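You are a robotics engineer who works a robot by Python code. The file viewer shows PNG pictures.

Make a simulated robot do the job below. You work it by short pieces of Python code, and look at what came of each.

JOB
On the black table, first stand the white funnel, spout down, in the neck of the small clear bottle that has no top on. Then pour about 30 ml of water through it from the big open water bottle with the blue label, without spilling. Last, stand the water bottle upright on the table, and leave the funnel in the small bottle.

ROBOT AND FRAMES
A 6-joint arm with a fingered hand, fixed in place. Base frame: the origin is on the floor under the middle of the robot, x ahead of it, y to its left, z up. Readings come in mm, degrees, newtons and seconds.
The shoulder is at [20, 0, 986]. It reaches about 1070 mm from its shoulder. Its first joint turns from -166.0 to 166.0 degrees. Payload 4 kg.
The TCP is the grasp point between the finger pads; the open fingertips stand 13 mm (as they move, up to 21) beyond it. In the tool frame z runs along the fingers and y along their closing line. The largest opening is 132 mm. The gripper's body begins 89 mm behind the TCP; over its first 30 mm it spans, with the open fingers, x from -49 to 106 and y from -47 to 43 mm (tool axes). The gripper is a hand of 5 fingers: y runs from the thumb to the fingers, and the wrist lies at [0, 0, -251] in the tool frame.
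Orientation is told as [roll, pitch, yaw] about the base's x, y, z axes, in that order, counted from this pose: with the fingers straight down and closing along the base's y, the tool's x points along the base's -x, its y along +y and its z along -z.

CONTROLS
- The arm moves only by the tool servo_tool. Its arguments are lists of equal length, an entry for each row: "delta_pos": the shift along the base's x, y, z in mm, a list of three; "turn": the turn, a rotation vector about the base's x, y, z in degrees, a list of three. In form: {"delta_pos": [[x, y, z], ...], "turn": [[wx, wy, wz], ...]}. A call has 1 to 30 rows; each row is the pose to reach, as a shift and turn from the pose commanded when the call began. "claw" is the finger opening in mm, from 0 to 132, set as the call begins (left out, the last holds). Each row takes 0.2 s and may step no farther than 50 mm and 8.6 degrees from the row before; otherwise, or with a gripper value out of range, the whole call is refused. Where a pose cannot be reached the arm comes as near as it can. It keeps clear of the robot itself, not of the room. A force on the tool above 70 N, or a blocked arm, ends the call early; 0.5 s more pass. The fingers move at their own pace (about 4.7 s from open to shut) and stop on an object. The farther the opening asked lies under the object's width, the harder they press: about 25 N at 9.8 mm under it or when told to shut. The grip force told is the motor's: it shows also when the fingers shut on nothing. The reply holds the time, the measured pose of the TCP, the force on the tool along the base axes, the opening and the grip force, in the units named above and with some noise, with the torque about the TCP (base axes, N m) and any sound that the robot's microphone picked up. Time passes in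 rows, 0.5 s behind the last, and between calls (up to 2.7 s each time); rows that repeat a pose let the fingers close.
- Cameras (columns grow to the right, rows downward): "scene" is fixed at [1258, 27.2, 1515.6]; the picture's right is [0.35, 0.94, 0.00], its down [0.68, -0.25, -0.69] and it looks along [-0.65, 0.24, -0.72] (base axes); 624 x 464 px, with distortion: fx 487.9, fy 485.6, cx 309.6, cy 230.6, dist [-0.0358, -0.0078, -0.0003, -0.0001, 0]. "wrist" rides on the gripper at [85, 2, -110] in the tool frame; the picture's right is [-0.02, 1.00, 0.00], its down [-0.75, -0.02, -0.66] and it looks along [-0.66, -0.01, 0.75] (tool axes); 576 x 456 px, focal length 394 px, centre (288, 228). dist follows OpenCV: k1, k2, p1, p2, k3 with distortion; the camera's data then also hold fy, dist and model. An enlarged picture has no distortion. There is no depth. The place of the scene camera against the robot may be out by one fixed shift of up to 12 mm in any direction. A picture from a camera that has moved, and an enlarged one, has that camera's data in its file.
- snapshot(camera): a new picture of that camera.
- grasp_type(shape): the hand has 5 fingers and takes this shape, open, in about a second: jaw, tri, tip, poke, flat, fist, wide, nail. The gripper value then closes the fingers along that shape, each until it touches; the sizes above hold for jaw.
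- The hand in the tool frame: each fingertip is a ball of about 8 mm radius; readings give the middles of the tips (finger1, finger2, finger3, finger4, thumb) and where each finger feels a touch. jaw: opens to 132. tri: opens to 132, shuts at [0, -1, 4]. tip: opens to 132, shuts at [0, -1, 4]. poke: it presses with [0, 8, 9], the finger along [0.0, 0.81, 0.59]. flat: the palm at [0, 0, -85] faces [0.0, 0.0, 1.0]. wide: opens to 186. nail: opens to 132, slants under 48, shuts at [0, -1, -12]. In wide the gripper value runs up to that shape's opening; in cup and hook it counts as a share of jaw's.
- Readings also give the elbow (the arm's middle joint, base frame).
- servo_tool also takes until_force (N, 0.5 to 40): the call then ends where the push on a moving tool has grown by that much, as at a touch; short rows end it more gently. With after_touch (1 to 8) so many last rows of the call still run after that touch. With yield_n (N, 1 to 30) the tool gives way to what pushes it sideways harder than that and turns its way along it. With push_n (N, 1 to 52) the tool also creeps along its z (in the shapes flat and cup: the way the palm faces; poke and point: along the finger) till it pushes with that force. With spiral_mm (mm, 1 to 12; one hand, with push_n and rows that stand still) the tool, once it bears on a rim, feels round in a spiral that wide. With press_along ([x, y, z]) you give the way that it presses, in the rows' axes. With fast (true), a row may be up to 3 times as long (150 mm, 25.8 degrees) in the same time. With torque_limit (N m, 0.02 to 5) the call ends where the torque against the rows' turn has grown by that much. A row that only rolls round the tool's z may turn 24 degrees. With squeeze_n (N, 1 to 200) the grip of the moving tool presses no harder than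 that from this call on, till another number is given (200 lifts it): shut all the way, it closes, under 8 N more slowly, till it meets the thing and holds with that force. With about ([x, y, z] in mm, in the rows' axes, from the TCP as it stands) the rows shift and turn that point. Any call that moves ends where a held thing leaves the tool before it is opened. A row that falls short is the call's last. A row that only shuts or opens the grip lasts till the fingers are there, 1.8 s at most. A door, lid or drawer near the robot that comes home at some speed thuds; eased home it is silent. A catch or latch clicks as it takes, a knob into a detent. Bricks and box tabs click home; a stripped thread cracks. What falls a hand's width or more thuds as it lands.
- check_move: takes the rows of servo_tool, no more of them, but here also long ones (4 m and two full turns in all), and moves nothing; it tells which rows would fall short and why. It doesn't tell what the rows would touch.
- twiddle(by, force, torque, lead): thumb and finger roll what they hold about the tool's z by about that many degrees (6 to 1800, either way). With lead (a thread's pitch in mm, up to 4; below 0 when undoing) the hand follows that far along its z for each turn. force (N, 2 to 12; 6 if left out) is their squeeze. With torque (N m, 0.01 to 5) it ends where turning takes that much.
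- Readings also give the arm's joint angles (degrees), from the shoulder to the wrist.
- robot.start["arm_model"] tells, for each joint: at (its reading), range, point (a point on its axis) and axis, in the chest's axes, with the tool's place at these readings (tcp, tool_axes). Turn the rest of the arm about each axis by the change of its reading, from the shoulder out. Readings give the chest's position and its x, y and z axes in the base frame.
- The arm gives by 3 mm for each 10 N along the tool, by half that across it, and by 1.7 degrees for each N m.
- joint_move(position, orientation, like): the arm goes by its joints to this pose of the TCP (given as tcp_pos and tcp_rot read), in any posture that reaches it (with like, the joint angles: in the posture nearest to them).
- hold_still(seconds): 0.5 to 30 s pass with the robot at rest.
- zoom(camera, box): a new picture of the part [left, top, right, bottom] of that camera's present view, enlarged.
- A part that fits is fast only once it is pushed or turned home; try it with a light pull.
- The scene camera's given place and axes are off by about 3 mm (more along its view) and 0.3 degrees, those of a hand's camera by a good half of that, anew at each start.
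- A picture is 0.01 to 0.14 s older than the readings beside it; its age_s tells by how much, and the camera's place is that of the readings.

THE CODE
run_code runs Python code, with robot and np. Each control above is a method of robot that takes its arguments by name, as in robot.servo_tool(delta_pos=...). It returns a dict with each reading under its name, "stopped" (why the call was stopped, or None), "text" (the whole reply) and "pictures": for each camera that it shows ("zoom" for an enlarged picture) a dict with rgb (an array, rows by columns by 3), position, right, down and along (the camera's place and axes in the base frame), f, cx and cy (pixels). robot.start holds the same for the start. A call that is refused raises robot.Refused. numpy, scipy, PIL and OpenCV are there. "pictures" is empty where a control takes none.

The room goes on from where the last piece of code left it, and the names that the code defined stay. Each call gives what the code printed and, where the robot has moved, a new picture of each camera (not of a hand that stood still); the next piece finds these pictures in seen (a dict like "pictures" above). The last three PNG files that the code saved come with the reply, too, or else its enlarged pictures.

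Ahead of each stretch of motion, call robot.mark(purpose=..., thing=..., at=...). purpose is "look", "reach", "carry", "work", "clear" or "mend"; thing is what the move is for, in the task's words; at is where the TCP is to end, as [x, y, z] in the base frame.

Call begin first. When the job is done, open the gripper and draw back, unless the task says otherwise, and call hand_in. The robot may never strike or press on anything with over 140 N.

Request:
begin()

```text
The code runs in /workdir/runs/start0.
clock: 0.0
tcp_pos: [548.5, 27.1, 1158.4]
tcp_rot: [0.0, 0.1, 0.0]
wrist_force: [0.1, 0.5, -0.7]
torque: [0.03, 0.02, 0.01]
grip_width: 131.8
grasp_force: 0.0
shape: jaw
fingertips: [[35.4, 73.7, 5.1], [11.4, 74.1, 5.0], [-12.1, 73.9, 4.5], [-35.3, 74.1, 5.8], [-0.3, -76.2, 3.4]]
joint angles: [-2.9, 16.8, 0.0, 79.3, 0.0, 83.8, -87.1]
elbow: [190.8, 8.8, 1411.3]
chest position: [1.4, -0.8, 984.7]
chest axes: [[1.0, 0.0, 0.0], [0.0, 1.0, 0.0], [0.0, 0.0, 1.0]]
at 0 s; pictures: scene, wrist
```

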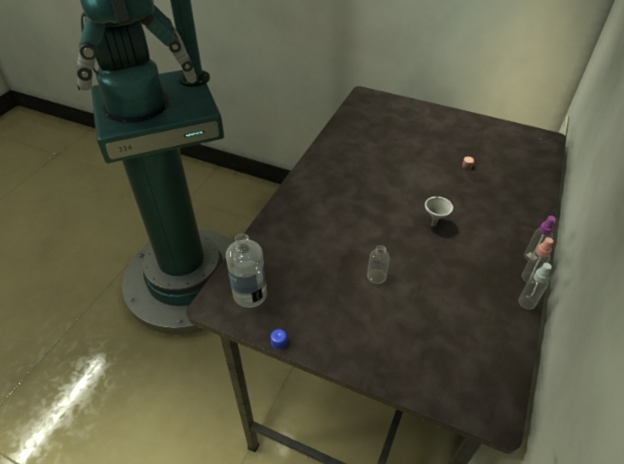

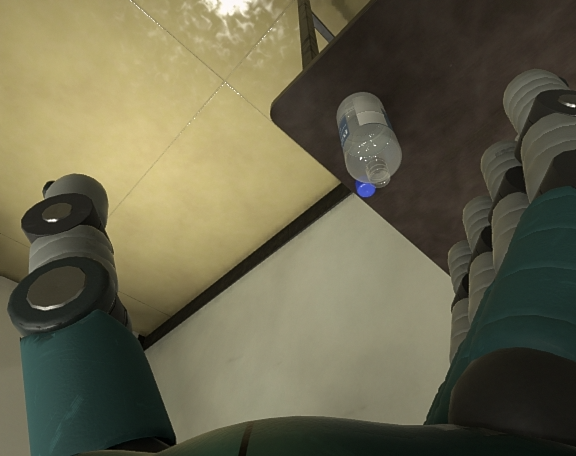

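```python
import json
from PIL import Image
s=robot.start
for k,v in s.items():
    if k!='pictures': print(k,v)
for c,p in s['pictures'].items():
    print(c,{k:v for k,v in p.items() if k!='rgb'})
Z={}
for n,b in dict(funnel=[400,180,480,250],small=[338,230,418,295],big=[200,222,320,322]).items():
    r=robot.zoom(camera='scene',box=b)
    p=r['pictures']['zoom'];Z[n]=p
    print(n,p['rgb'].shape,{k:v for k,v in p.items() if k!='rgb'})
```

```text
stopped None
text clock: 0.0
tcp_pos: [548.5, 27.1, 1158.4]
tcp_rot: [0.0, 0.1, 0.0]
wrist_force: [0.1, 0.5, -0.7]
torque: [0.03, 0.02, 0.01]
grip_width: 131.8
grasp_force: 0.0
shape: jaw
fingertips: [[35.4, 73.7, 5.1], [11.4, 74.1, 5.0], [-12.1, 73.9, 4.5], [-35.3, 74.1, 5.8], [-0.3, -76.2, 3.4]]
joint angles: [-2.9, 16.8, 0.0, 79.3, 0.0, 83.8, -87.1]
elbow: [190.8, 8.8, 1411.3]
chest position: [1.4, -0.8, 984.7]
chest axes: [[1.0, 0.0, 0.0], [0.0, 1.0, 0.0], [0.0, 0.0, 1.0]]
clock 0.0
tcp_pos [548.5, 27.1, 1158.4]
tcp_rot [0.0, 0.1, 0.0]
wrist_force [0.1, 0.5, -0.7]
torque [0.03, 0.02, 0.01]
grip_width 131.8
grasp_force 0.0
shape jaw
fingertips [[35.4, 73.7, 5.1], [11.4, 74.1, 5.0], [-12.1, 73.9, 4.5], [-35.3, 74.1, 5.8], [-0.3, -76.2, 3.4]]
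joint angles [-2.9, 16.8, 0.0, 79.3, 0.0, 83.8, -87.1]
elbow [190.8, 8.8, 1411.3]
chest position [1.4, -0.8, 984.7]
chest axes [[1.0, 0.0, 0.0], [0.0, 1.0, 0.0], [0.0, 0.0, 1.0]]
arm_model {'at': [-2.9, 16.85, 0.0, 79.34, 0.02, 83.83, -87.13], 'range': [[-164.0, 164.0], [-84.0, 118.0], [0.0, 0.0], [2.0, 147.0], [-84.0, 84.0], [-115.0, 115.0], [-172.0, 172.0]], 'point': [[20.0, 0.0, -176.1], [20.0, 0.0, 0.0], [59.5, 2.0, 130.6], [190.2, 8.6, 423.5], [465.8, 22.6, 434.2], [549.3, 26.8, 425.1], [549.2, 26.8, 355.1]], 'axis': [[0.0, 0.0, -1.0], [-0.0506, 0.9987, 0.0], [0.0, 0.0, 0.0], [-0.0506, 0.9987, 0.0], [-0.1076, -0.0054, -0.9942], [-0.0503, 0.9987, 0.0], [-0.0002, 0.0, -1.0]], 'slides': [False, False, False, False, False, False, False], 'tcp': [549.2, 26.8, 173.8], 'tool_axes': [[-1.0, -0.0001, 0.0002], [-0.0001, 1.0, 0.0], [-0.0002, 0.0, -1.0]]}
scene {'position': array([1258. ,   27.2, 1515.6]), 'right': array([0.3507, 0.9365, 0.    ]), 'down': array([ 0.6775, -0.2537, -0.6904]), 'along': array([-0.6465,  0.2421, -0.7234]), 'f': 487.9, 'cx': 309.6, 'cy': 230.6, 'fy': 485.6, 'dist': array([-0.0358, -0.0078, -0.0003, -0.0001,  0.    ]), 'model': 'radial', 'age_s': 0.132}
wrist {'position': array([ 464. ,   28.7, 1268.4]), 'right': array([0.0204, 0.9998, 0.0018]), 'down': array([ 0.7531, -0.0165,  0.6578]), 'along': array([ 0.6576, -0.012 , -0.7532]), 'f': 393.5, 'cx': 288.0, 'cy': 228.0, 'age_s': 0.117}
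funnel (458, 624, 3) {'position': array([1258. ,   27.2, 1515.6]), 'right': array([0.3507, 0.9365, 0.    ]), 'down': array([ 0.6775, -0.2537, -0.6904]), 'along': array([-0.6465,  0.2421, -0.7234]), 'f': 3162.0, 'cx': -536.5, 'cy': 331.2, 'age_s': 0.132}
small (458, 624, 3) {'position': array([1258. ,   27.2, 1515.6]), 'right': array([0.3507, 0.9365, 0.    ]), 'down': array([ 0.6775, -0.2537, -0.6904]), 'along': array([-0.6465,  0.2421, -0.7234]), 'f': 3415.3, 'cx': -167.9, 'cy': 4.0, 'age_s': 0.132}
big (458, 624, 3) {'position': array([1258. ,   27.2, 1515.6]), 'right': array([0.3507, 0.9365, 0.    ]), 'down': array([ 0.6775, -0.2537, -0.6904]), 'along': array([-0.6465,  0.2421, -0.7234]), 'f': 2219.5, 'cx': 538.3, 'cy': 39.1, 'age_s': 0.132}
at 0 s; pictures: 002_zoom.png, 003_zoom.png, 004_zoom.png
```

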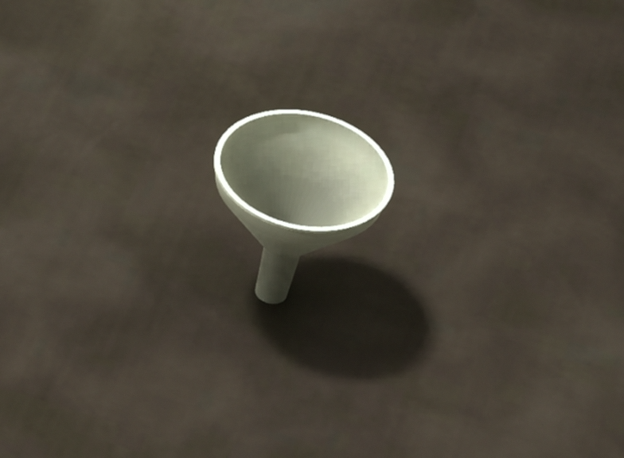

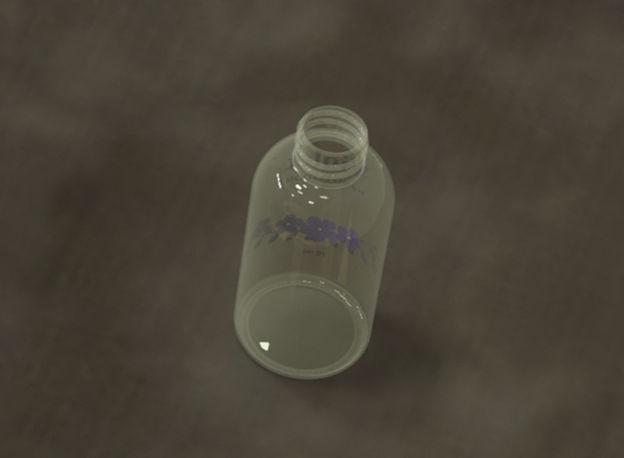

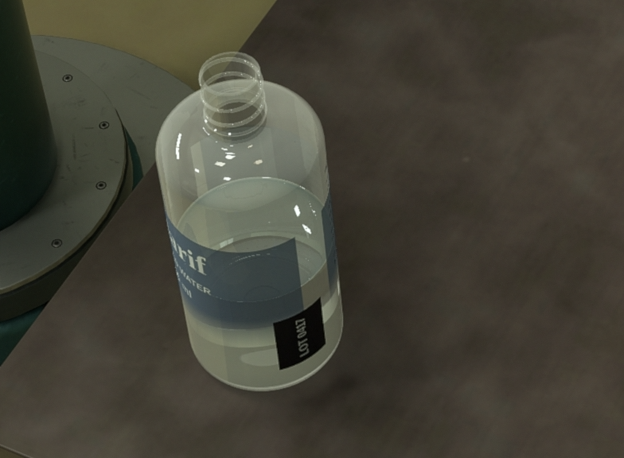

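```python
for n,(c,b) in dict(wbig=('wrist',[300,80,450,205]),cap=('scene',[240,305,320,370]),corner=('scene',[170,280,260,350])).items():
    r=robot.zoom(camera=c,box=b)
    p=r['pictures']['zoom'];Z[n]=p
    print(n,p['rgb'].shape,{k:v for k,v in p.items() if k!='rgb'})
```

```text
wbig (456, 576, 3) {'position': array([ 464. ,   28.7, 1268.4]), 'right': array([0.0204, 0.9998, 0.0018]), 'down': array([ 0.7531, -0.0165,  0.6578]), 'along': array([ 0.6576, -0.012 , -0.7532]), 'f': 1435.6, 'cx': -29.4, 'cy': 539.9, 'age_s': 0.117}
cap (458, 624, 3) {'position': array([1258. ,   27.2, 1515.6]), 'right': array([0.3507, 0.9365, 0.    ]), 'down': array([ 0.6775, -0.2537, -0.6904]), 'along': array([-0.6465,  0.2421, -0.7234]), 'f': 3397.8, 'cx': 519.0, 'cy': -521.0, 'age_s': 0.132}
corner (458, 624, 3) {'position': array([1258. ,   27.2, 1515.6]), 'right': array([0.3507, 0.9365, 0.    ]), 'down': array([ 0.6775, -0.2537, -0.6904]), 'along': array([-0.6465,  0.2421, -0.7234]), 'f': 3150.7, 'cx': 925.6, 'cy': -320.9, 'age_s': 0.132}
at 0 s; pictures: 005_zoom.png, 006_zoom.png, 007_zoom.png
```

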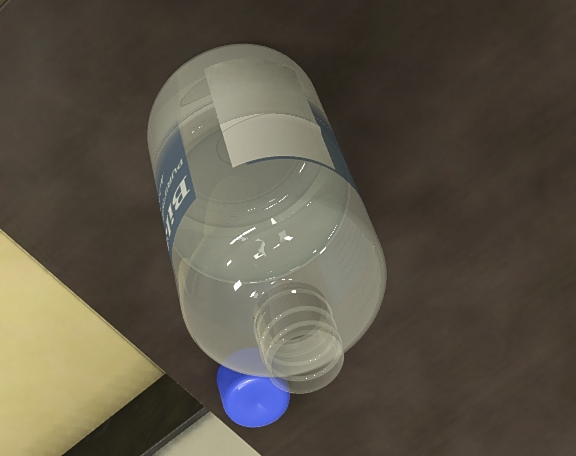

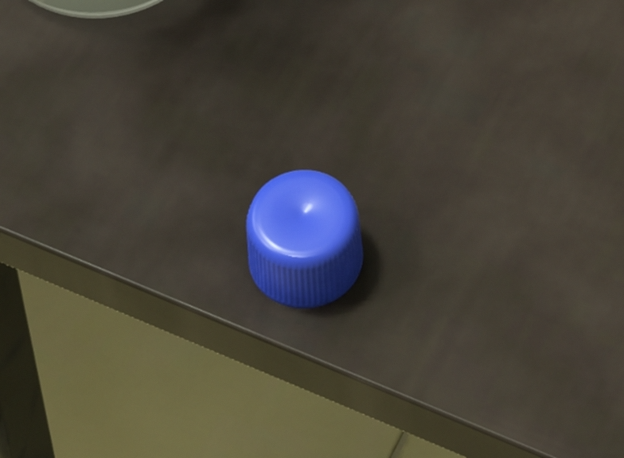

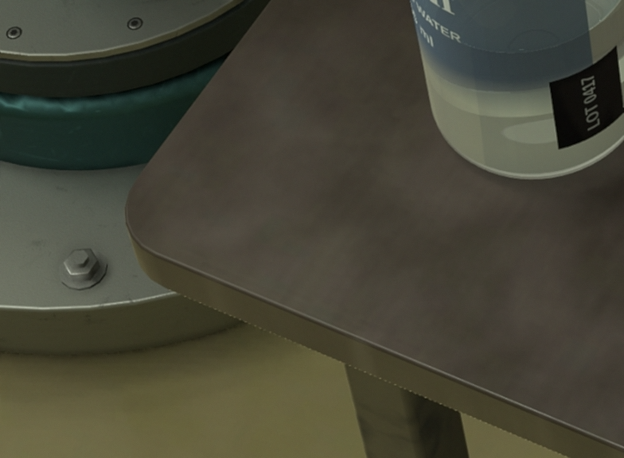

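```python
import cv2
def ray(p,u,v):
    if 'dist' in p and p.get('dist') is not None:
        K=np.array([[p['f'],0,p['cx']],[0,p['fy'],p['cy']],[0,0,1]])
        x,y=cv2.undistortPoints(np.array([[[u,v]]],float),K,np.array(p['dist']))[0,0]
    else:
        x,y=(u-p['cx'])/p['f'],(v-p['cy'])/p['f']
    d=x*p['right']+y*p['down']+p['along']
    return np.array(p['position'],float),d/np.linalg.norm(d)
def proj(p,X):
    X=np.atleast_2d(X)-p['position']
    M=np.linalg.inv(np.array([p['right'],p['down'],p['along']]).T)
    c=X@M.T
    x,y=c[:,0]/c[:,2],c[:,1]/c[:,2]
    if 'dist' in p and p.get('dist') is not None:
        k1,k2,p1,p2,k3=p['dist'];r2=x*x+y*y;k=1+k1*r2+k2*r2*r2
        x,y=x*k+2*p1*x*y+p2*(r2+2*x*x),y*k+p1*(r2+2*y*y)+2*p2*x*y
        return np.c_[x*p['f']+p['cx'],y*p['fy']+p['cy']]
    return np.c_[x*p['f']+p['cx'],y*p['f']+p['cy']]
def tri(*rs):
    A=np.zeros((3,3));b=np.zeros(3)
    for o,d in rs:
        M=np.eye(3)-np.outer(d,d);A+=M;b+=M@o
    X=np.linalg.solve(A,b)
    return X,[np.round((np.eye(3)-np.outer(d,d))@(o-X),1) for o,d in rs]
def onz(p,u,v,z):
    o,d=ray(p,u,v);return o+d*(z-o[2])/d[2]
np.set_printoptions(precision=2,suppress=True)
print('mouth',tri(ray(Z['big'],231,74),ray(Z['wbig'],304,359)))
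print('cap',tri(ray(Z['cap'],303,210),ray(Z['wbig'],256,402)))
print('base',tri(ray(Z['big'],267,327),ray(Z['wbig'],233,125)))
print('corner',tri(ray(Z['corner'],128,222),ray(s['pictures']['wrist'],271,110)))
```

```text
mouth (array([701.05, 118.44, 918.97]), [array([ 0.2, -3. , -0.7]), array([-0.2,  3. ,  0.7])])
cap (array([816.35, 138.24, 780.21]), [array([ 0.2, -3. , -0.6]), array([-0.2,  3. ,  0.6])])
base (array([701.25, 118.65, 764.01]), [array([ 0.2, -3.8, -0.6]), array([-0.2,  3.8,  0.6])])
corner (array([697.91,  -3.21, 752.57]), [array([-0. , -4.6,  0.2]), array([ 0. ,  4.6, -0.2])])
at 0 s; pictures: none, as the robot has not moved
```

```python
sc=s['pictures']['scene']
def axis_z(p,u,v,xy):
    o,d=ray(p,u,v)
    t=((xy-o[:2])@d[:2])/(d[:2]@d[:2]);X=o+t*d
    return X,t
for zt in (750,755,760):
    print('zt',zt)
    F=onz(Z['funnel'],271,293,zt);print('funnel foot',F); X,t=axis_z(Z['funnel'],304,170,F[:2]);print(' rim',X,t, np.linalg.norm(onz(Z['funnel'],214,160,X[2])-onz(Z['funnel'],394,180,X[2])),'spout',np.linalg.norm(onz(Z['funnel'],255,291,zt)-onz(Z['funnel'],287,295,zt)))
    print(' spout top',axis_z(Z['funnel'],281,249,F[:2]))
    S=onz(Z['small'],302,325,zt+2);print('small',S,np.linalg.norm(onz(Z['small'],233,320,zt+3)-onz(Z['small'],371,330,zt+3)));X,t=axis_z(Z['small'],333,132,S[:2]);print(' rim',X,np.linalg.norm(onz(Z['small'],297,130,X[2])-onz(Z['small'],369,134,X[2])))
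    B=onz(Z['big'],266,327,zt+3);print('big',B,np.linalg.norm(onz(Z['big'],189,330,zt+3)-onz(Z['big'],343,322,zt+3)));X,t=axis_z(Z['big'],231,74,B[:2]);print(' rim',X,np.linalg.norm(onz(Z['big'],199,76,X[2])-onz(Z['big'],263,72,X[2])))
for n,(u,v) in dict(c1=(187,316),c2=(355,85),c3=(567,133),c4=(522,453),pinkcap=(468,166),sp1=(528,303),sp2=(530,275),sp3=(533,250)).items(): print(n,onz(sc,u,v,755))
Image.fromarray(sc['rgb']).resize((1248,928),Image.LANCZOS).save('a.png')
r=robot.zoom(camera='scene',box=[50,0,250,150])
Image.fromarray(r['pictures']['zoom']['rgb']).save('b.png')
```

```text
zt 750
funnel foot [652.93 545.76 750.  ]
 rim [653.03 545.87 807.32] 1066.1486275797204 57.63378248181234 spout 10.671089449342004
 spout top (array([652.6 , 545.37, 770.83]), np.float64(1090.726372149231))
small [740.17 363.43 752.  ] 38.91502711740358
 rim [740.19 363.46 834.54] 19.071650109783135
big [693.62 115.66 753.  ] 64.8941108165875
 rim [693.77 116.61 910.27] 23.66561858204468
zt 755
funnel foot [656.88 542.37 755.  ]
 rim [656.98 542.48 811.94] 1059.185796939832 57.25738630572939 spout 10.601398426292523
 spout top (array([656.55, 541.99, 775.7 ]), np.float64(1083.6030285484653))
small [743.56 361.23 757.  ] 38.65988007362309
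 rim [743.58 361.26 839.  ] 18.94677026359558
big [697.32 115.08 758.  ] 64.4686314642627
 rim [697.47 116.02 914.24] 23.510454547281707
zt 760
funnel foot [660.84 538.98 760.  ]
 rim [660.93 539.1  816.57] 1052.2229662999437 56.88099012964649 spout 10.531707403243042
 spout top (array([660.51, 538.6 , 780.56]), np.float64(1076.4796849477))
small [746.95 359.03 762.  ] 38.4047330298425
 rim [746.97 359.06 843.46] 18.82189041740788
big [701.02 114.5  763.  ] 64.04315211193783
 rim [701.17 115.43 918.21] 23.35529051251878
c1 [704.29  -7.74 755.  ]
c2 [ 52.15 625.84 755.  ]
c3 [ 479.12 1063.27  755.  ]
c4 [1130.13  419.15  755.  ]
pinkcap [507.68 727.88 755.  ]
sp1 [902.94 603.5  755.  ]
sp2 [848.03 650.76 755.  ]
sp3 [795.05 699.68 755.  ]
at 0 s; pictures: a.png, b.png
```

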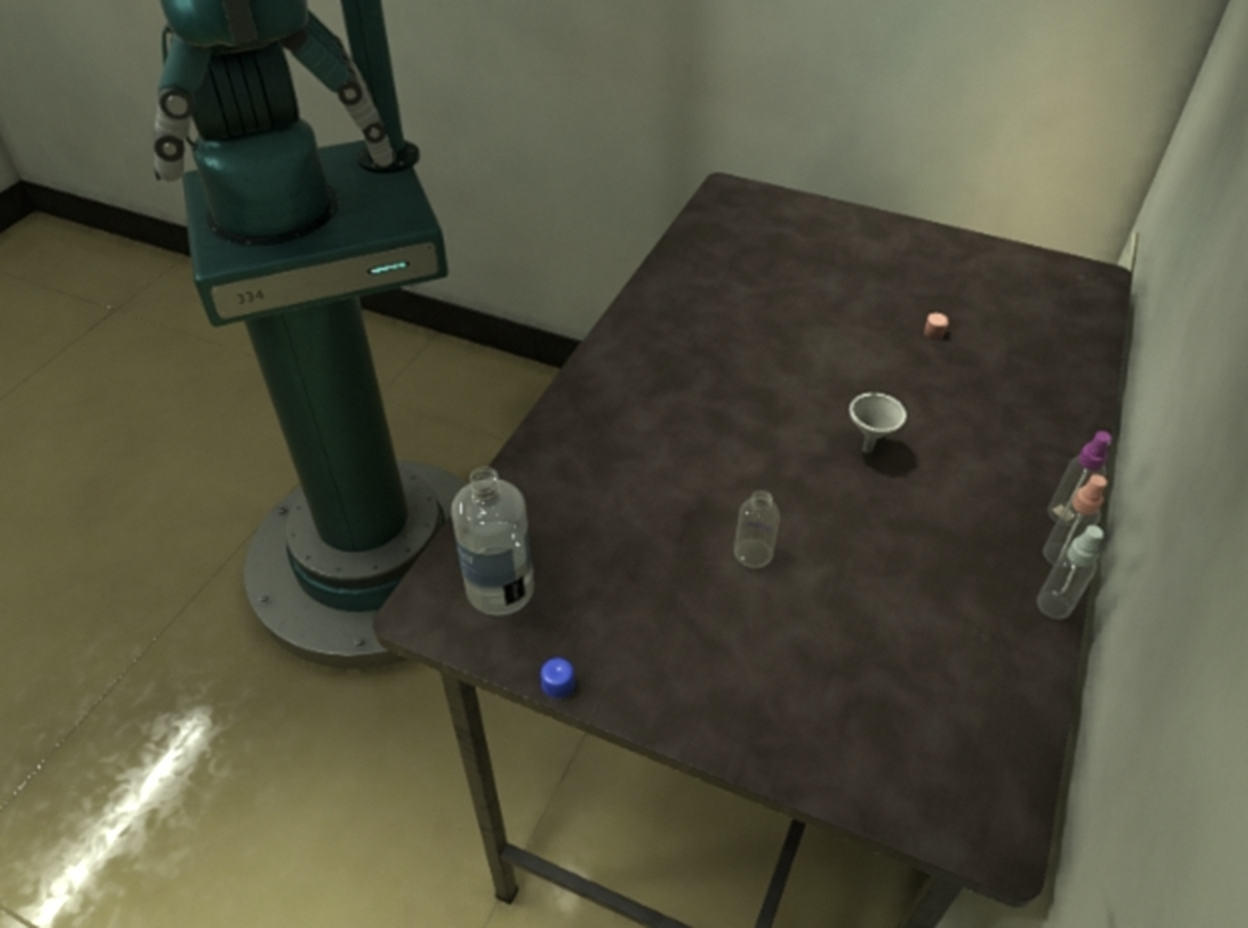

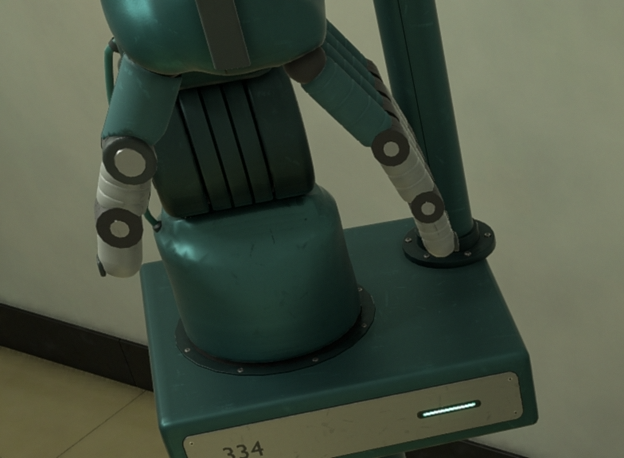

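```python
from scipy.spatial.transform import Rotation as Rot, Slerp
from scipy.optimize import least_squares
R0=np.diag([-1.,1,-1])
def RPY(r,p,y): return Rot.from_euler('xyz',[r,p,y],degrees=True).as_matrix()@R0
def RV(v): return Rot.from_rotvec(np.array(v,float),degrees=True).as_matrix()
def toRV(R): return Rot.from_matrix(R).as_rotvec(degrees=True)
am=s['arm_model']
def fk(q):
    R=np.eye(3);t=np.zeros(3);pts=[]
    for i in range(7):
        a=np.array(am['axis'][i]);p=np.array(am['point'][i]);pts.append(R@p+t+[0,0,985])
        if np.linalg.norm(a)==0: continue
        Ri=RV(a/np.linalg.norm(a)*(q[i]-am['at'][i]))
        t=t+R@(p-Ri@p);R=R@Ri
    return R@np.array(am['tcp'])+t+[0,0,985],R@np.array(am['tool_axes']).T,np.array(pts)
idx=[0,1,3,4,5,6]
def ik(P,R,q0):
    lo=np.array(am['range'])[idx,0];hi=np.array(am['range'])[idx,1]
    def f(x):
        q=np.zeros(7);q[idx]=x;p,r,_=fk(q)
        return np.r_[p-P,5*toRV(r@R.T)]
    o=least_squares(f,np.clip(np.array(q0,float)[idx],lo+.1,hi-.1),bounds=(lo,hi))
    q=np.zeros(7);q[idx]=o.x;return q,np.linalg.norm(o.fun)
q0=am['at']
for a in (8,12,15,20):
    print(a,[ik(np.array(P),RPY(0,-a,y),q0) for P,y in (([657,548,805],41),([657,548,910],41),([744,367,910],27))])
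def side(az,dn=0): return RV([0,0,az])@RV([0,dn,0])@np.array([[0,0,1.],[0,-1,0],[1,0,0]]).T
for az in (-10,0,10):
    q,e=ik(np.array([700,120,830]),side(az),[-10,40,0,120,0,-70,90]);print(az,q,e,fk(q)[2][[3,5]])
    q,e=ik(np.array([744,280,885]),RV(-80*side(az)[:,2])@side(az),q);print('  pour',q,e,fk(q)[2][[3,5]])
```

```text
8 [(array([-40.68,  73.03,   0.  ,  27.46,  -0.13,  71.53, -90.2 ]), np.float64(1.6110681257040249e-12)), (array([-40.67,  72.73,   0.  ,  11.52,  -0.26,  86.98, -90.07]), np.float64(5.9043289855674095)), (array([-26.87,  61.04,   0.  ,  37.16,  -0.05,  73.81, -90.08]), np.float64(2.7101124117952086e-11))]
12 [(array([-40.67,  67.51,   0.  ,  40.3 ,  -0.13,  60.2 , -90.22]), np.float64(2.3007329299387733e-13)), (array([-40.66,  64.87,   0.  ,  29.31,  -0.24,  73.83, -90.11]), np.float64(2.3588233095118826e-13)), (array([-26.86,  56.82,   0.  ,  46.69,  -0.06,  64.5 , -90.09]), np.float64(5.5508650756164733e-14))]
15 [(array([-40.66,  64.74,   0.  ,  46.99,  -0.14,  53.28, -90.22]), np.float64(3.4774653785324457e-13)), (array([-40.66,  60.69,   0.  ,  38.89,  -0.21,  65.43, -90.15]), np.float64(3.283937972596335e-13)), (array([-26.86,  54.34,   0.  ,  52.44,  -0.06,  58.22, -90.09]), np.float64(3.2320297711719445e-13))]
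20 [(array([-40.65,  61.25,   0.  ,  55.91,  -0.16,  42.85, -90.23]), np.float64(1.0654887235233057e-12)), (array([-40.65,  56.05,   0.  ,  49.88,  -0.2 ,  54.07, -90.18]), np.float64(1.4502156005843848e-13)), (array([-26.86,  50.98,   0.  ,  60.58,  -0.07,  48.45, -90.09]), np.float64(6.209843728490118e-11))]
-10 [-30.97  65.52   0.   113.57  82.93 -47.72 172.  ] 29.774740805139995 [[ 389.2   221.55 1136.67]
 [ 470.56  173.08  853.81]]
  pour [-42.28  64.19   0.    94.84  74.53 -34.84  74.14] 1.1521887532547092e-10 [[ 335.89  287.18 1146.66]
 [ 496.54  323.75  885.05]]
0 [ -6.62  63.39   0.   121.12 -55.92 -98.    34.33] 3.313889177240762e-13 [[ 441.8    48.96 1152.58]
 [ 448.7   119.93  830.08]]
  pour [ -19.79   67.95    0.    105.89  -84.   -106.67  -76.24] 52.39416827329679 [[ 430.81  147.82 1118.35]
 [ 468.71  250.39  842.33]]
10 [-10.    58.47   0.   123.1   -0.04 -91.57  89.95] 4.325834301921942e-13 [[ 422.48   70.96 1188.39]
 [ 452.52   76.36  830.12]]
  pour [-34.45  59.83   0.   106.44  62.41 -62.16  69.41] 3.354374661922649e-13 [[ 360.91  233.81 1178.68]
 [ 496.5   236.47  885.05]]
at 0 s; pictures: none, as the robot has not moved
```

```python
cmdP=np.array([548.9,26.9,1158.6]);cmdR=RPY(0,0,0)
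def ease(t): return 0.5-0.5*np.cos(np.pi*t)
def rows_from(poses):
    return dict(delta_pos=[[float(x) for x in (P-cmdP)] for P,R in poses],turn=[[float(x) for x in toRV(R@cmdR.T)] for P,R in poses])
def line(P,R=None,n=10,P0=None,Ra=None):
    P0=cmdP if P0 is None else P0; Ra=cmdR if Ra is None else Ra
    R=Ra if R is None else R;P=np.array(P,float);w=toRV(R@Ra.T)
    return [(P0+(P-P0)*ease(i/n),RV(w*ease(i/n))@Ra) for i in range(1,n+1)]
log=[]
def run(poses,show=True,**kw):
    global cmdP,cmdR,last
    r=robot.servo_tool(**rows_from(poses),**kw);last=r
    if r['stopped']: 
        print('STOPPED',r['stopped']);cmdP=np.array(r['tcp_pos'],float);cmdR=RPY(*r['tcp_rot'])
    else: cmdP,cmdR=poses[-1][0].copy(),poses[-1][1].copy()
    log.append((cmdP.copy(),cmdR.copy(),{k:v for k,v in r.items() if k!='pictures'}))
    if show: print(r['text']);print('cmd',cmdP)
    return r
def zoom_at(cam,X,w,name=None,base=None):
    p=base if base is not None else (sc if cam=='scene' else robot.snapshot(camera='wrist')['pictures']['wrist'])
    u,v=proj(p,X)[0];H,W=p['rgb'].shape[:2];h=w*H/W
    u=np.clip(u,w/2,W-w/2);v=np.clip(v,h/2,H-h/2)
    z=robot.zoom(camera=cam,box=[int(round(x)) for x in (u-w/2,v-h/2,u+w/2,v+h/2)])['pictures']['zoom']
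    if name: Z[name]=z
    return z
Rf=RPY(0,-12,40.7);F=np.array([657,548,808.])
pre=F-Rf[:,2]*65
ps=line(pre,Rf,22)
print(robot.check_move(**rows_from(ps))['text'])
robot.mark(purpose='reach',thing='white funnel',at=pre.tolist())
print(robot.grasp_type(shape='tri')['text'])
r=run(ps,claw=85)
```

```text
every row is in reach
fingertips at the last pose, as now bent (base frame): [[574.0, 574.0, 860.0], [591.0, 588.0, 865.0], [609.0, 603.0, 870.0], [626.0, 618.0, 875.0], [697.0, 482.0, 869.0]]
clock: 0.9
tcp_pos: [548.5, 27.1, 1158.4]
tcp_rot: [0.0, 0.1, 0.0]
wrist_force: [0.4, 0.3, 0.0]
torque: [0.02, 0.0, -0.01]
grip_width: 131.9
grasp_force: 0.0
shape: tri
fingertips: [[35.3, 100.4, -10.1], [11.4, 74.1, 5.0], [-12.1, 73.9, 4.5], [-35.0, 99.7, -10.4], [-0.3, -76.2, 3.4]]
joint angles: [-2.9, 16.8, 0.0, 79.3, 0.0, 83.8, -87.1]
elbow: [190.8, 8.8, 1411.3]
chest position: [1.4, -0.8, 984.7]
chest axes: [[1.0, 0.0, 0.0], [0.0, 1.0, 0.0], [0.0, 0.0, 1.0]]
clock: 5.8
tcp_pos: [646.2, 537.8, 871.4]
tcp_rot: [0.1, -11.9, 40.9]
wrist_force: [-1.2, -0.3, -0.1]
torque: [0.02, 0.04, 0.0]
grip_width: 83.5
grasp_force: 0.0
shape: tri
fingertips: [[34.0, 102.0, -12.5], [12.2, 49.9, 5.2], [-11.5, 50.4, 4.4], [-35.2, 102.4, -11.5], [0.2, -52.3, 3.0]]
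joint angles: [-40.6, 61.3, 0.0, 43.4, -0.4, 63.3, -89.8]
elbow: [337.6, 269.0, 1169.0]
joints allow a turn about the tool's z of: [260.0, -80.0]
chest position: [1.4, -0.8, 984.7]
chest axes: [[1.0, 0.0, 0.0], [0.0, 1.0, 0.0], [0.0, 0.0, 1.0]]
cmd [646.75 539.19 871.58]
at 6 s; pictures: scene, wrist
```

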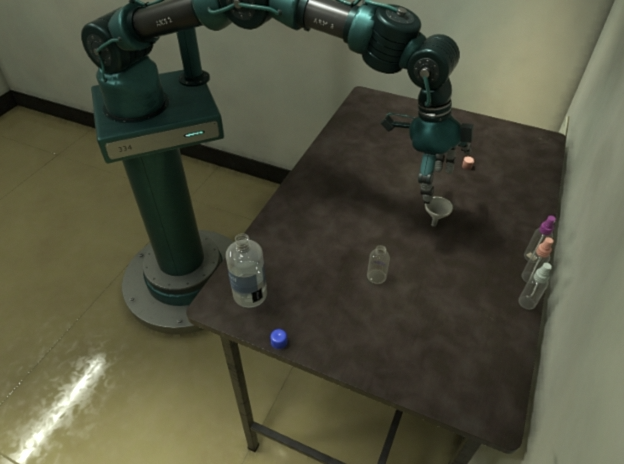

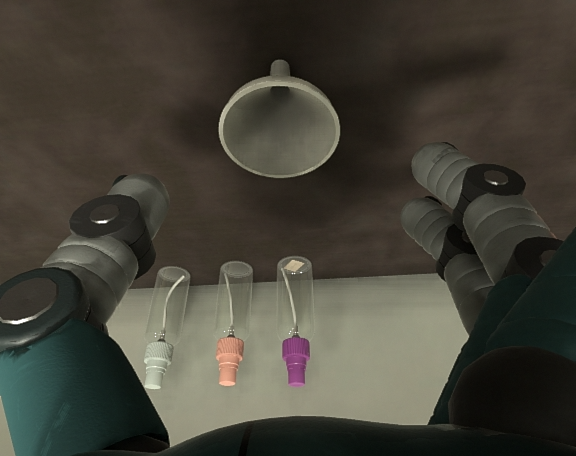

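```python
w1=seen['wrist'];print({k:v for k,v in w1.items() if k!='rgb'})
Z['wf']=robot.zoom(camera='wrist',box=[190,48,370,190])['pictures']['zoom']
Z['sf']=robot.zoom(camera='scene',box=[385,150,495,232])['pictures']['zoom']
Z['wsp']=robot.zoom(camera='wrist',box=[130,245,330,400])['pictures']['zoom']
```

```text
{'position': array([566.4, 470.3, 960.3]), 'right': array([-0.64,  0.77,  0.01]), 'down': array([0.46, 0.38, 0.8 ]), 'along': array([ 0.61,  0.51, -0.6 ]), 'f': 393.5, 'cx': 288.0, 'cy': 228.0, 'age_s': 0.128}
at 6 s; pictures: 013_zoom.png, 014_zoom.png, 015_zoom.png
```

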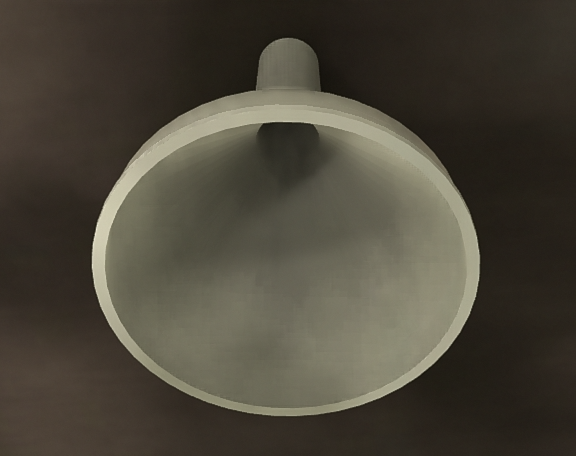

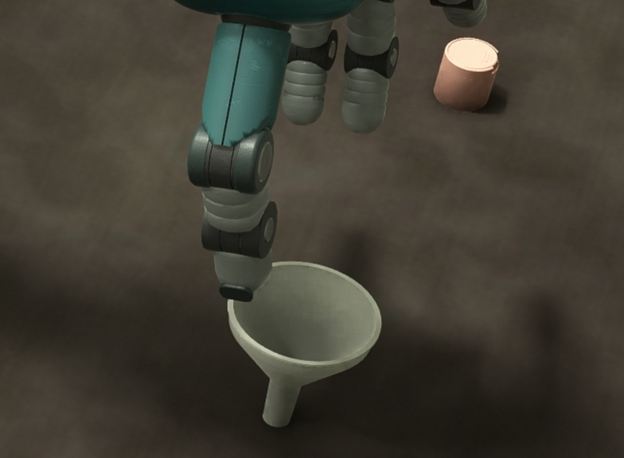

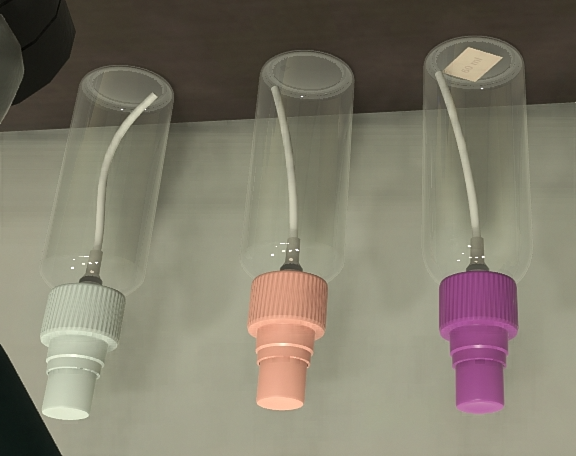

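```python
def outer_pts(p,thr):
    g=cv2.cvtColor(p['rgb'],cv2.COLOR_RGB2GRAY)
    cs,_=cv2.findContours((g>thr).astype(np.uint8),cv2.RETR_EXTERNAL,cv2.CHAIN_APPROX_NONE)
    return max(cs,key=len)[:,0,:].astype(float)
ps_=outer_pts(Z['funnel'],175);print(len(ps_),cv2.fitEllipse(ps_.astype(np.float32)))
pw=outer_pts(Z['wf'],75);pw=pw[pw[:,1]>235]
hull=cv2.convexHull(pw.astype(np.float32))[:,0,:];pw=np.r_[hull,[[287,105]]*5];print(len(pw),cv2.fitEllipse(pw.astype(np.float32)))
ps_=cv2.convexHull(ps_.astype(np.float32))[:,0,:]
def sh(p,d): q=dict(p);q['position']=p['position']+d;return q
def circ_res(p,pts,C,r): return np.array([np.linalg.norm(onz(p,u,v,C[2])[:2]-C[:2])-r for u,v in pts])
Pm=np.array(last['tcp_pos']);Rm=RPY(*last['tcp_rot'])
tips=np.array([[11.7,50.2,4.9],[-11.7,50.2,4.9],[0,-52.3,3.1]])@Rm.T+Pm
print(proj(Z['sf'],tips),proj(w1,tips))
def dist(r,X): o,d=r;return (np.eye(3)-np.outer(d,d))@(X-o)
def f(x):
    d=x[:3];C=x[3:6];r=x[6];M=x[7:10];K=x[10:13];zt=x[13]
    e=[circ_res(sh(Z['funnel'],d),ps_,C,r),circ_res(Z['wf'],pw,C,r)]
    e+=[.5*dist(ray(sh(Z['big'],d),231,74),M),.5*dist(ray(Z['wbig'],304,359),M),.5*dist(ray(sh(Z['cap'],d),303,210),K),.5*dist(ray(Z['wbig'],256,402),K)]
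    e+=[dist(ray(sh(Z['sf'],d),*uv),T) for uv,T in zip([(303,105),(363,112)],tips)]
    foot=np.r_[C[:2],zt]
    e+=[dist(ray(sh(Z['funnel'],d),271,292),foot),dist(ray(Z['wf'],289,62),foot)]
    return np.concatenate(e)
o=least_squares(f,np.r_[0,6,0,657,548,812,28.6,701,121,919,816,141,780,755]);print(o.x,o.fun[-24:])
for rr in (28,28.5,29):
    print(rr,least_squares(lambda C:circ_res(Z['wf'],pw,C,rr),[657,548,812]).x)
```

```text
433 ((303.3182373046875, 169.98745727539062), (117.3533706665039, 182.01577758789062), 101.58097839355469)
60 ((285.30029296875, 260.521728515625), (310.8004455566406, 388.9109802246094), 91.62049865722656)
[[320.74 108.36]
 [382.26 116.85]
 [262.64 270.65]] [[438.13 163.95]
 [423.88 217.51]
 [142.51 200.71]]
[  2.76   6.48  -1.87 662.62 545.97 814.13  28.49 703.39 122.23 915.83
 818.83 141.96 777.05 757.16] [-0.01  0.12  0.03  0.01 -0.12 -0.03 -0.    0.07  0.01  0.   -0.07 -0.01
 -0.24  0.07  0.3   0.37  0.38 -0.04  0.04 -0.26 -0.21  0.37  0.08  0.21]
28 [660.97 544.65 816.65]
28.5 [662.66 545.98 814.09]
29 [664.34 547.3  811.52]
at 6 s; pictures: none, as the robot has not moved
```

```python
dsc=o.x[:3].copy();C=o.x[3:6].copy();ZT=o.x[13]
off=cmdP-np.array(last['tcp_pos'])
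G=C+[0,0,-4]-0.95*Rf[:,1]
robot.mark(purpose='reach',thing='white funnel',at=G.tolist())
r=run(line(G+off,Rf,8),claw=70)
Z['sf2']=robot.zoom(camera='scene',box=[385,160,495,242])['pictures']['zoom']
```

```text
clock: 7.8
tcp_pos: [663.3, 546.2, 810.9]
tcp_rot: [0.2, -11.9, 40.8]
wrist_force: [-0.2, -0.2, 0.6]
torque: [0.0, 0.02, -0.06]
grip_width: 70.3
grasp_force: 0.1
shape: tri
fingertips: [[34.7, 103.1, -12.4], [11.9, 43.2, 5.2], [-11.9, 43.2, 5.5], [-35.4, 102.7, -12.3], [-0.2, -44.6, 2.7]]
joint angles: [-40.2, 68.4, 0.0, 37.4, -0.6, 62.2, -90.1]
elbow: [354.4, 279.6, 1113.6]
joints allow a turn about the tool's z of: [260.0, -80.0]
chest position: [1.4, -0.8, 984.7]
chest axes: [[1.0, 0.0, 0.0], [0.0, 1.0, 0.0], [0.0, 0.0, 1.0]]
cmd [663.8  546.64 810.31]
at 8 s; pictures: scene, wrist, 017_zoom.png
```

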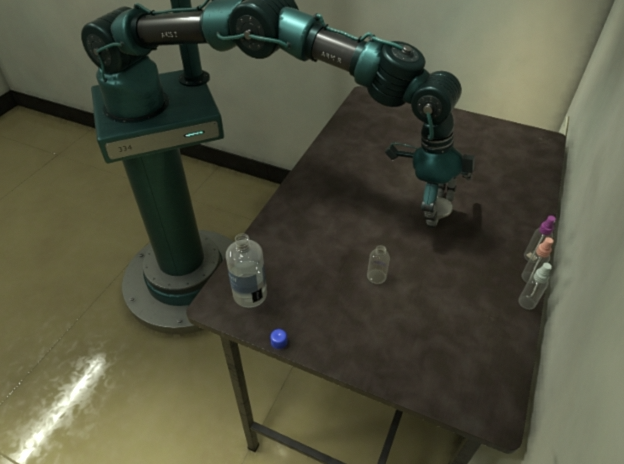

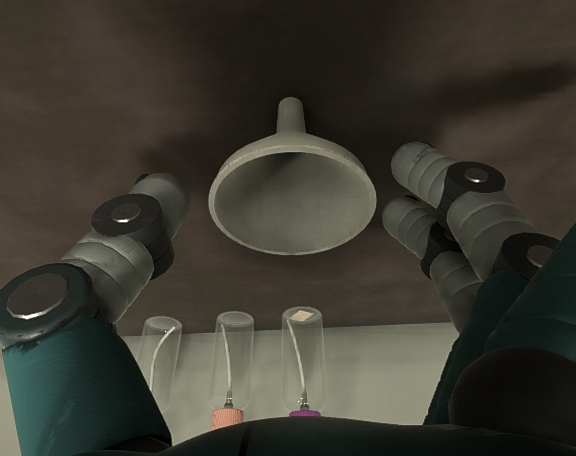

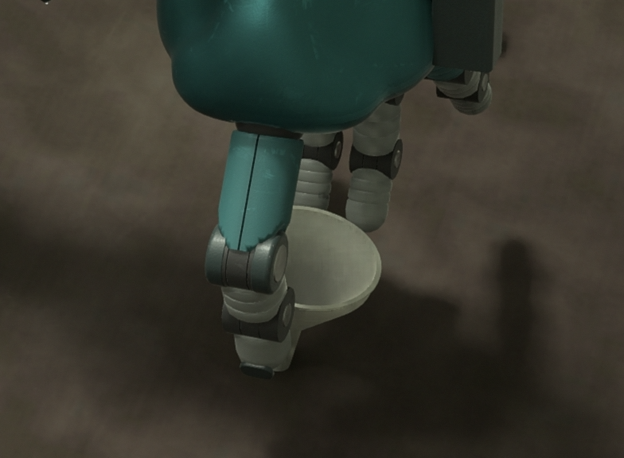

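```python
r=run([(cmdP,cmdR)]*4,claw=0,squeeze_n=5)
Z['sf3']=robot.zoom(camera='scene',box=[385,160,495,242])['pictures']['zoom']
```

```text
clock: 10.0
tcp_pos: [663.4, 546.3, 811.4]
tcp_rot: [0.1, -12.0, 40.8]
wrist_force: [0.4, 0.5, 0.4]
mean force: [0.14, 0.23, 0.04]
torque: [0.0, 0.0, -0.03]
grip_width: 48.1
grasp_force: 5.2
shape: tri
fingertips: [[34.8, 90.3, -1.7], [12.0, 29.7, 5.1], [-11.5, 31.3, 4.9], [-34.3, 90.4, -1.9], [0.7, -35.8, 3.1]]
touch: [-, [8.5, 24.9, 2.2], [-8.7, 26.0, 3.7], -, [-1.2, -27.7, 1.3]]
joint angles: [-40.2, 68.4, 0.0, 37.5, -0.6, 62.1, -90.1]
elbow: [354.3, 283.3, 1115.9]
joints allow a turn about the tool's z of: [260.0, -80.0]
chest position: [1.4, -0.8, 984.7]
chest axes: [[1.0, 0.0, 0.0], [0.0, 1.0, 0.0], [0.0, 0.0, 1.0]]
cmd [663.8  546.64 810.31]
at 10 s; pictures: scene, wrist, 020_zoom.png
```

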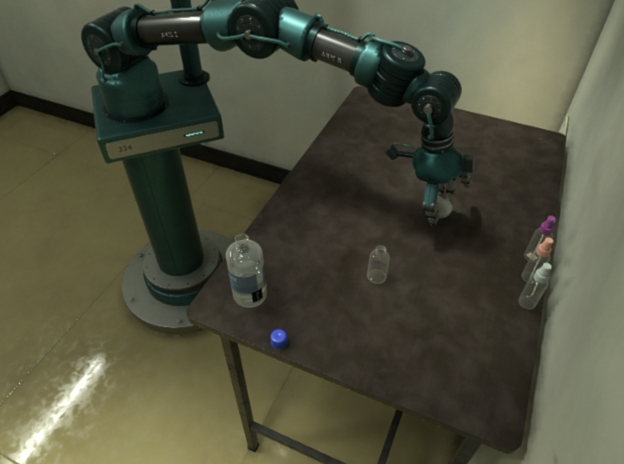

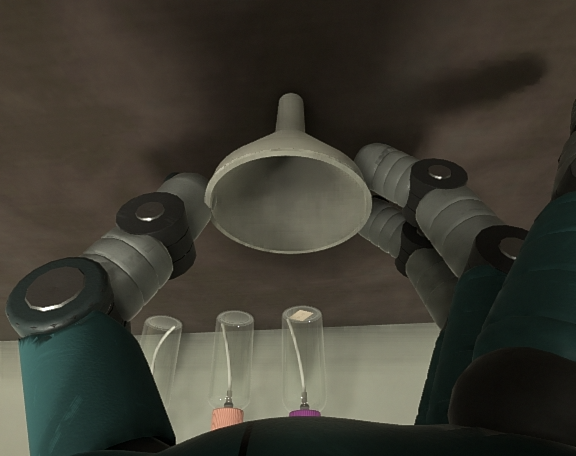

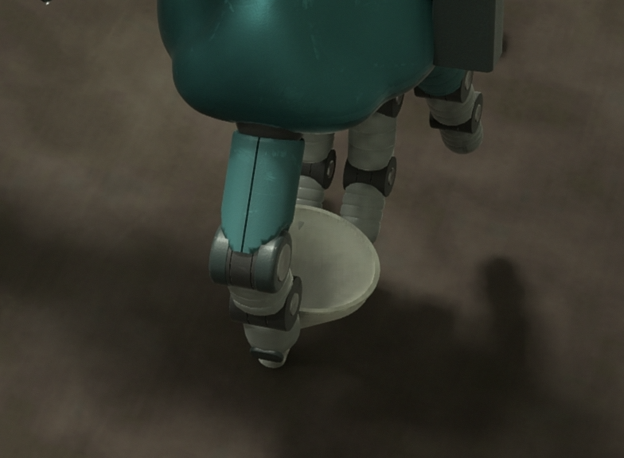

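```python
zs=sh(Z['small'],dsc)
S=onz(zs,302,325,ZT+2);Sm,_=axis_z(zs,333,132,S[:2]);print(S,Sm)
def bez(pts,R,n,Ra=None,rs=(0,1)):
    from math import comb
    pts=[cmdP]+[np.array(p,float) for p in pts];m=len(pts)-1
    Ra=cmdR if Ra is None else Ra;w=toRV(R@Ra.T)
    tt=np.linspace(0,1,400);c=sum(np.outer(comb(m,k)*tt**k*(1-tt)**(m-k),pts[k]) for k in range(m+1))
    L=np.r_[0,np.cumsum(np.linalg.norm(np.diff(c,axis=0),axis=1))];L/=L[-1]
    out=[]
    for i in range(1,n+1):
        e=ease(i/n);er=ease(np.clip((i/n-rs[0])/(rs[1]-rs[0]),0,1))
        out.append((np.array([np.interp(e,L,c[:,j]) for j in range(3)]),RV(w*er)@Ra))
    return out
Rs=RPY(0,-12,27)
T=np.r_[Sm[:2]+[.5,.5],Sm[2]+52+13]
ps=bez([cmdP+[0,0,100],np.r_[(cmdP[:2]*.6+T[:2]*.4),T[2]+22],T+[0,0,22],T],Rs,16,rs=(.15,1))
print(np.array([p for p,_ in ps]));ck=robot.check_move(**rows_from(ps))['text'];print(ck)
assert 'every row is in reach' in ck
robot.mark(purpose='carry',thing='white funnel',at=T.tolist())
r=run(ps)
Z['sa']=zoom_at('scene',Sm-dsc+[0,0,10],100)
Z['wa']=zoom_at('wrist',Sm+[0,0,20],330)
Z['wa2']=zoom_at('wrist',Sm+[0,0,5],110)
```

```text
[749.06 365.94 759.16] [749.08 365.97 840.72]
[[663.81 546.62 812.86]
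 [663.94 546.35 820.42]
 [664.53 545.11 832.61]
 [666.19 541.61 848.66]
 [669.8  534.02 866.91]
 [676.06 520.89 884.61]
 [684.76 502.61 899.05]
 [694.98 481.14 909.29]
 [705.76 458.49 915.75]
 [716.37 436.21 919.18]
 [726.24 415.49 920.24]
 [734.88 397.33 919.38]
 [741.9  382.58 916.93]
 [746.9  372.09 913.05]
 [749.32 367.01 908.18]
 [749.58 366.47 905.72]]
every row is in reach
fingertips at the last pose, as now bent (base frame): [[678.0, 431.0, 901.0], [727.0, 388.0, 899.0], [747.0, 400.0, 904.0], [739.0, 462.0, 916.0], [767.0, 335.0, 903.0]]
STOPPED stopped in row 11: the held thing left the tool; the commanded pose is now the measured one
clock: 12.5
tcp_pos: [722.3, 425.5, 920.7]
tcp_rot: [0.2, -12.2, 32.0]
wrist_force: [0.7, 0.5, 0.0]
torque: [-0.04, 0.02, 0.0]
grip_width: 31.2
grasp_force: 0.1
shape: tri
fingertips: [[34.8, 102.0, -12.2], [11.8, 20.8, 4.9], [-12.2, 21.2, 5.4], [-35.7, 102.0, -12.2], [0.1, -27.2, 2.9]]
joint angles: [-31.0, 58.6, 0.0, 41.2, -1.1, 68.0, -89.8]
elbow: [371.2, 211.4, 1190.1]
joints allow a turn about the tool's z of: [260.0, -80.0]
chest position: [1.4, -0.7, 984.7]
chest axes: [[1.0, 0.0002, 0.0], [-0.0002, 1.0, 0.0], [0.0, 0.0, 1.0]]
stopped in row 11: the held thing left the tool; the commanded pose is now the measured one
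cmd [722.3 425.5 920.7]
at 14 s; pictures: scene, wrist, 024_zoom.png, 026_zoom.png, 028_zoom.png
```

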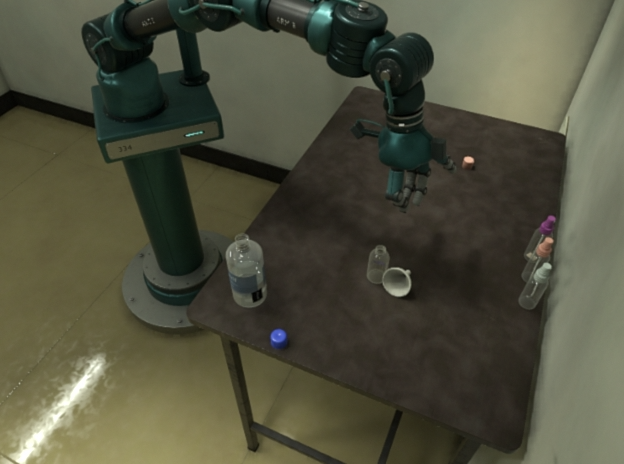

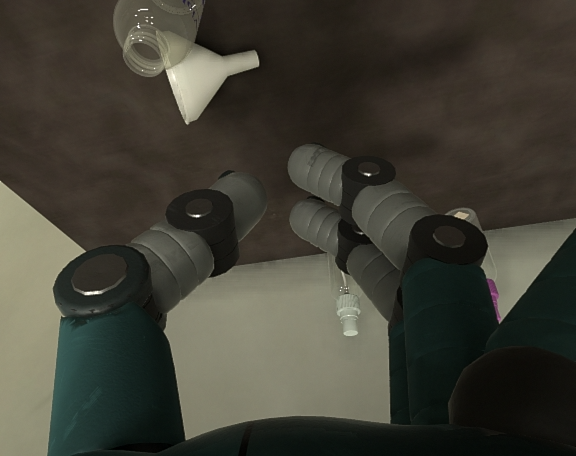

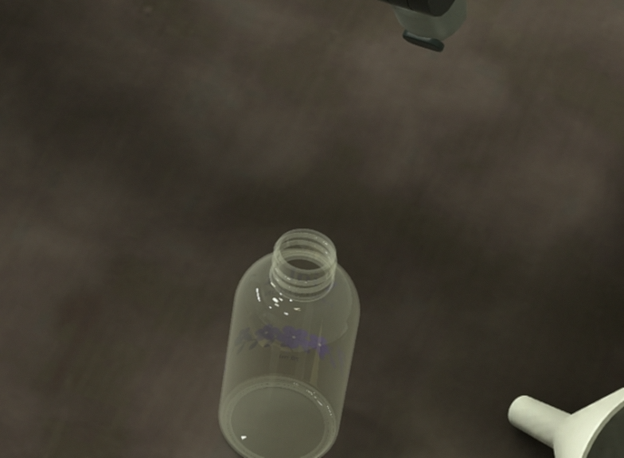

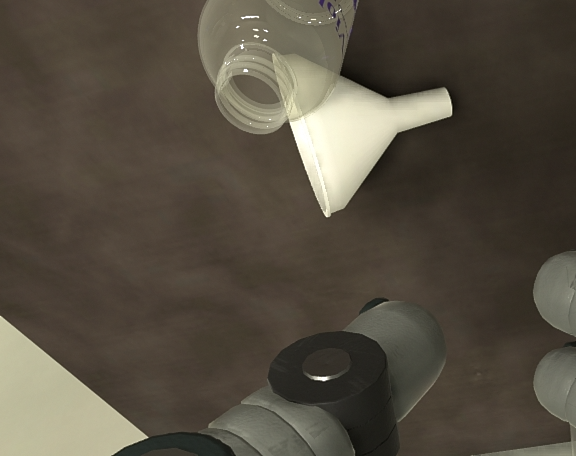

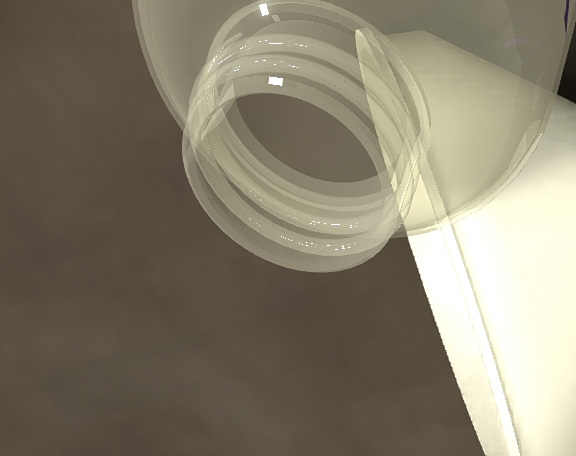

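```python
ims=[]
for i in range(4):
    r=robot.zoom(camera='scene',box=[340,220,480,325]);print(r.get('clock'),r['text'][:80]);ims.append(r['pictures']['zoom']['rgb'])
Image.fromarray(np.vstack([np.hstack(ims[:2]),np.hstack(ims[2:])])).save('a.png')
Image.fromarray(robot.snapshot(camera='wrist')['pictures']['wrist']['rgb']).save('b.png')
```

```text
None 4.32 times; it has an f, cx and cy of its own
None 4.32 times; it has an f, cx and cy of its own
None 4.32 times; it has an f, cx and cy of its own
None 4.32 times; it has an f, cx and cy of its own
at 14 s; pictures: a.png, b.png
```

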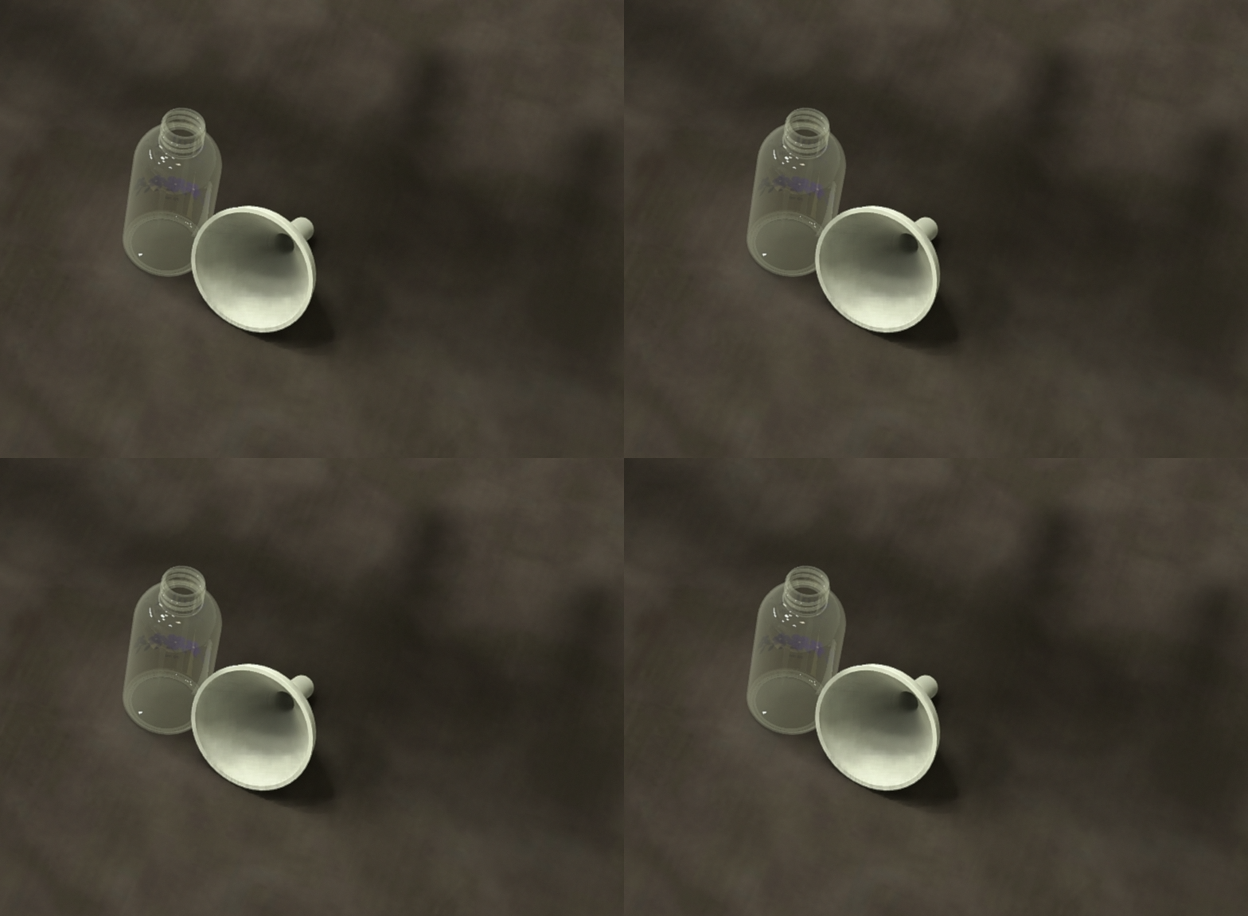

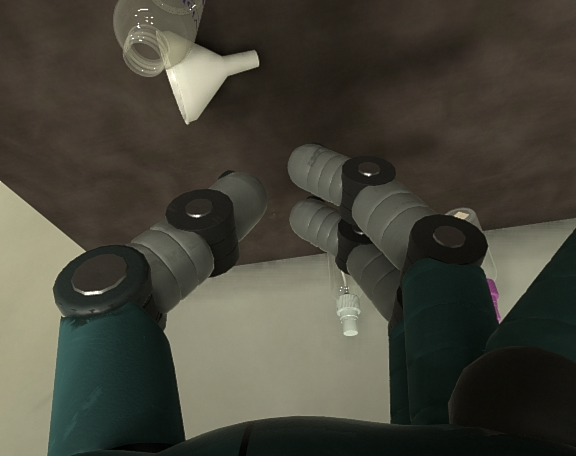

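```python
Z['sl']=robot.zoom(camera='scene',box=[345,232,445,307])['pictures']['zoom']
Z['wl']=robot.zoom(camera='wrist',box=[100,0,275,138])['pictures']['zoom']
Image.fromarray(Z['sl']['rgb']).resize((1248,916),Image.LANCZOS).save('a.png')
Image.fromarray(Z['wl']['rgb']).resize((1152,912),Image.LANCZOS).save('b.png')
```

```text
at 14 s; pictures: a.png, b.png
```

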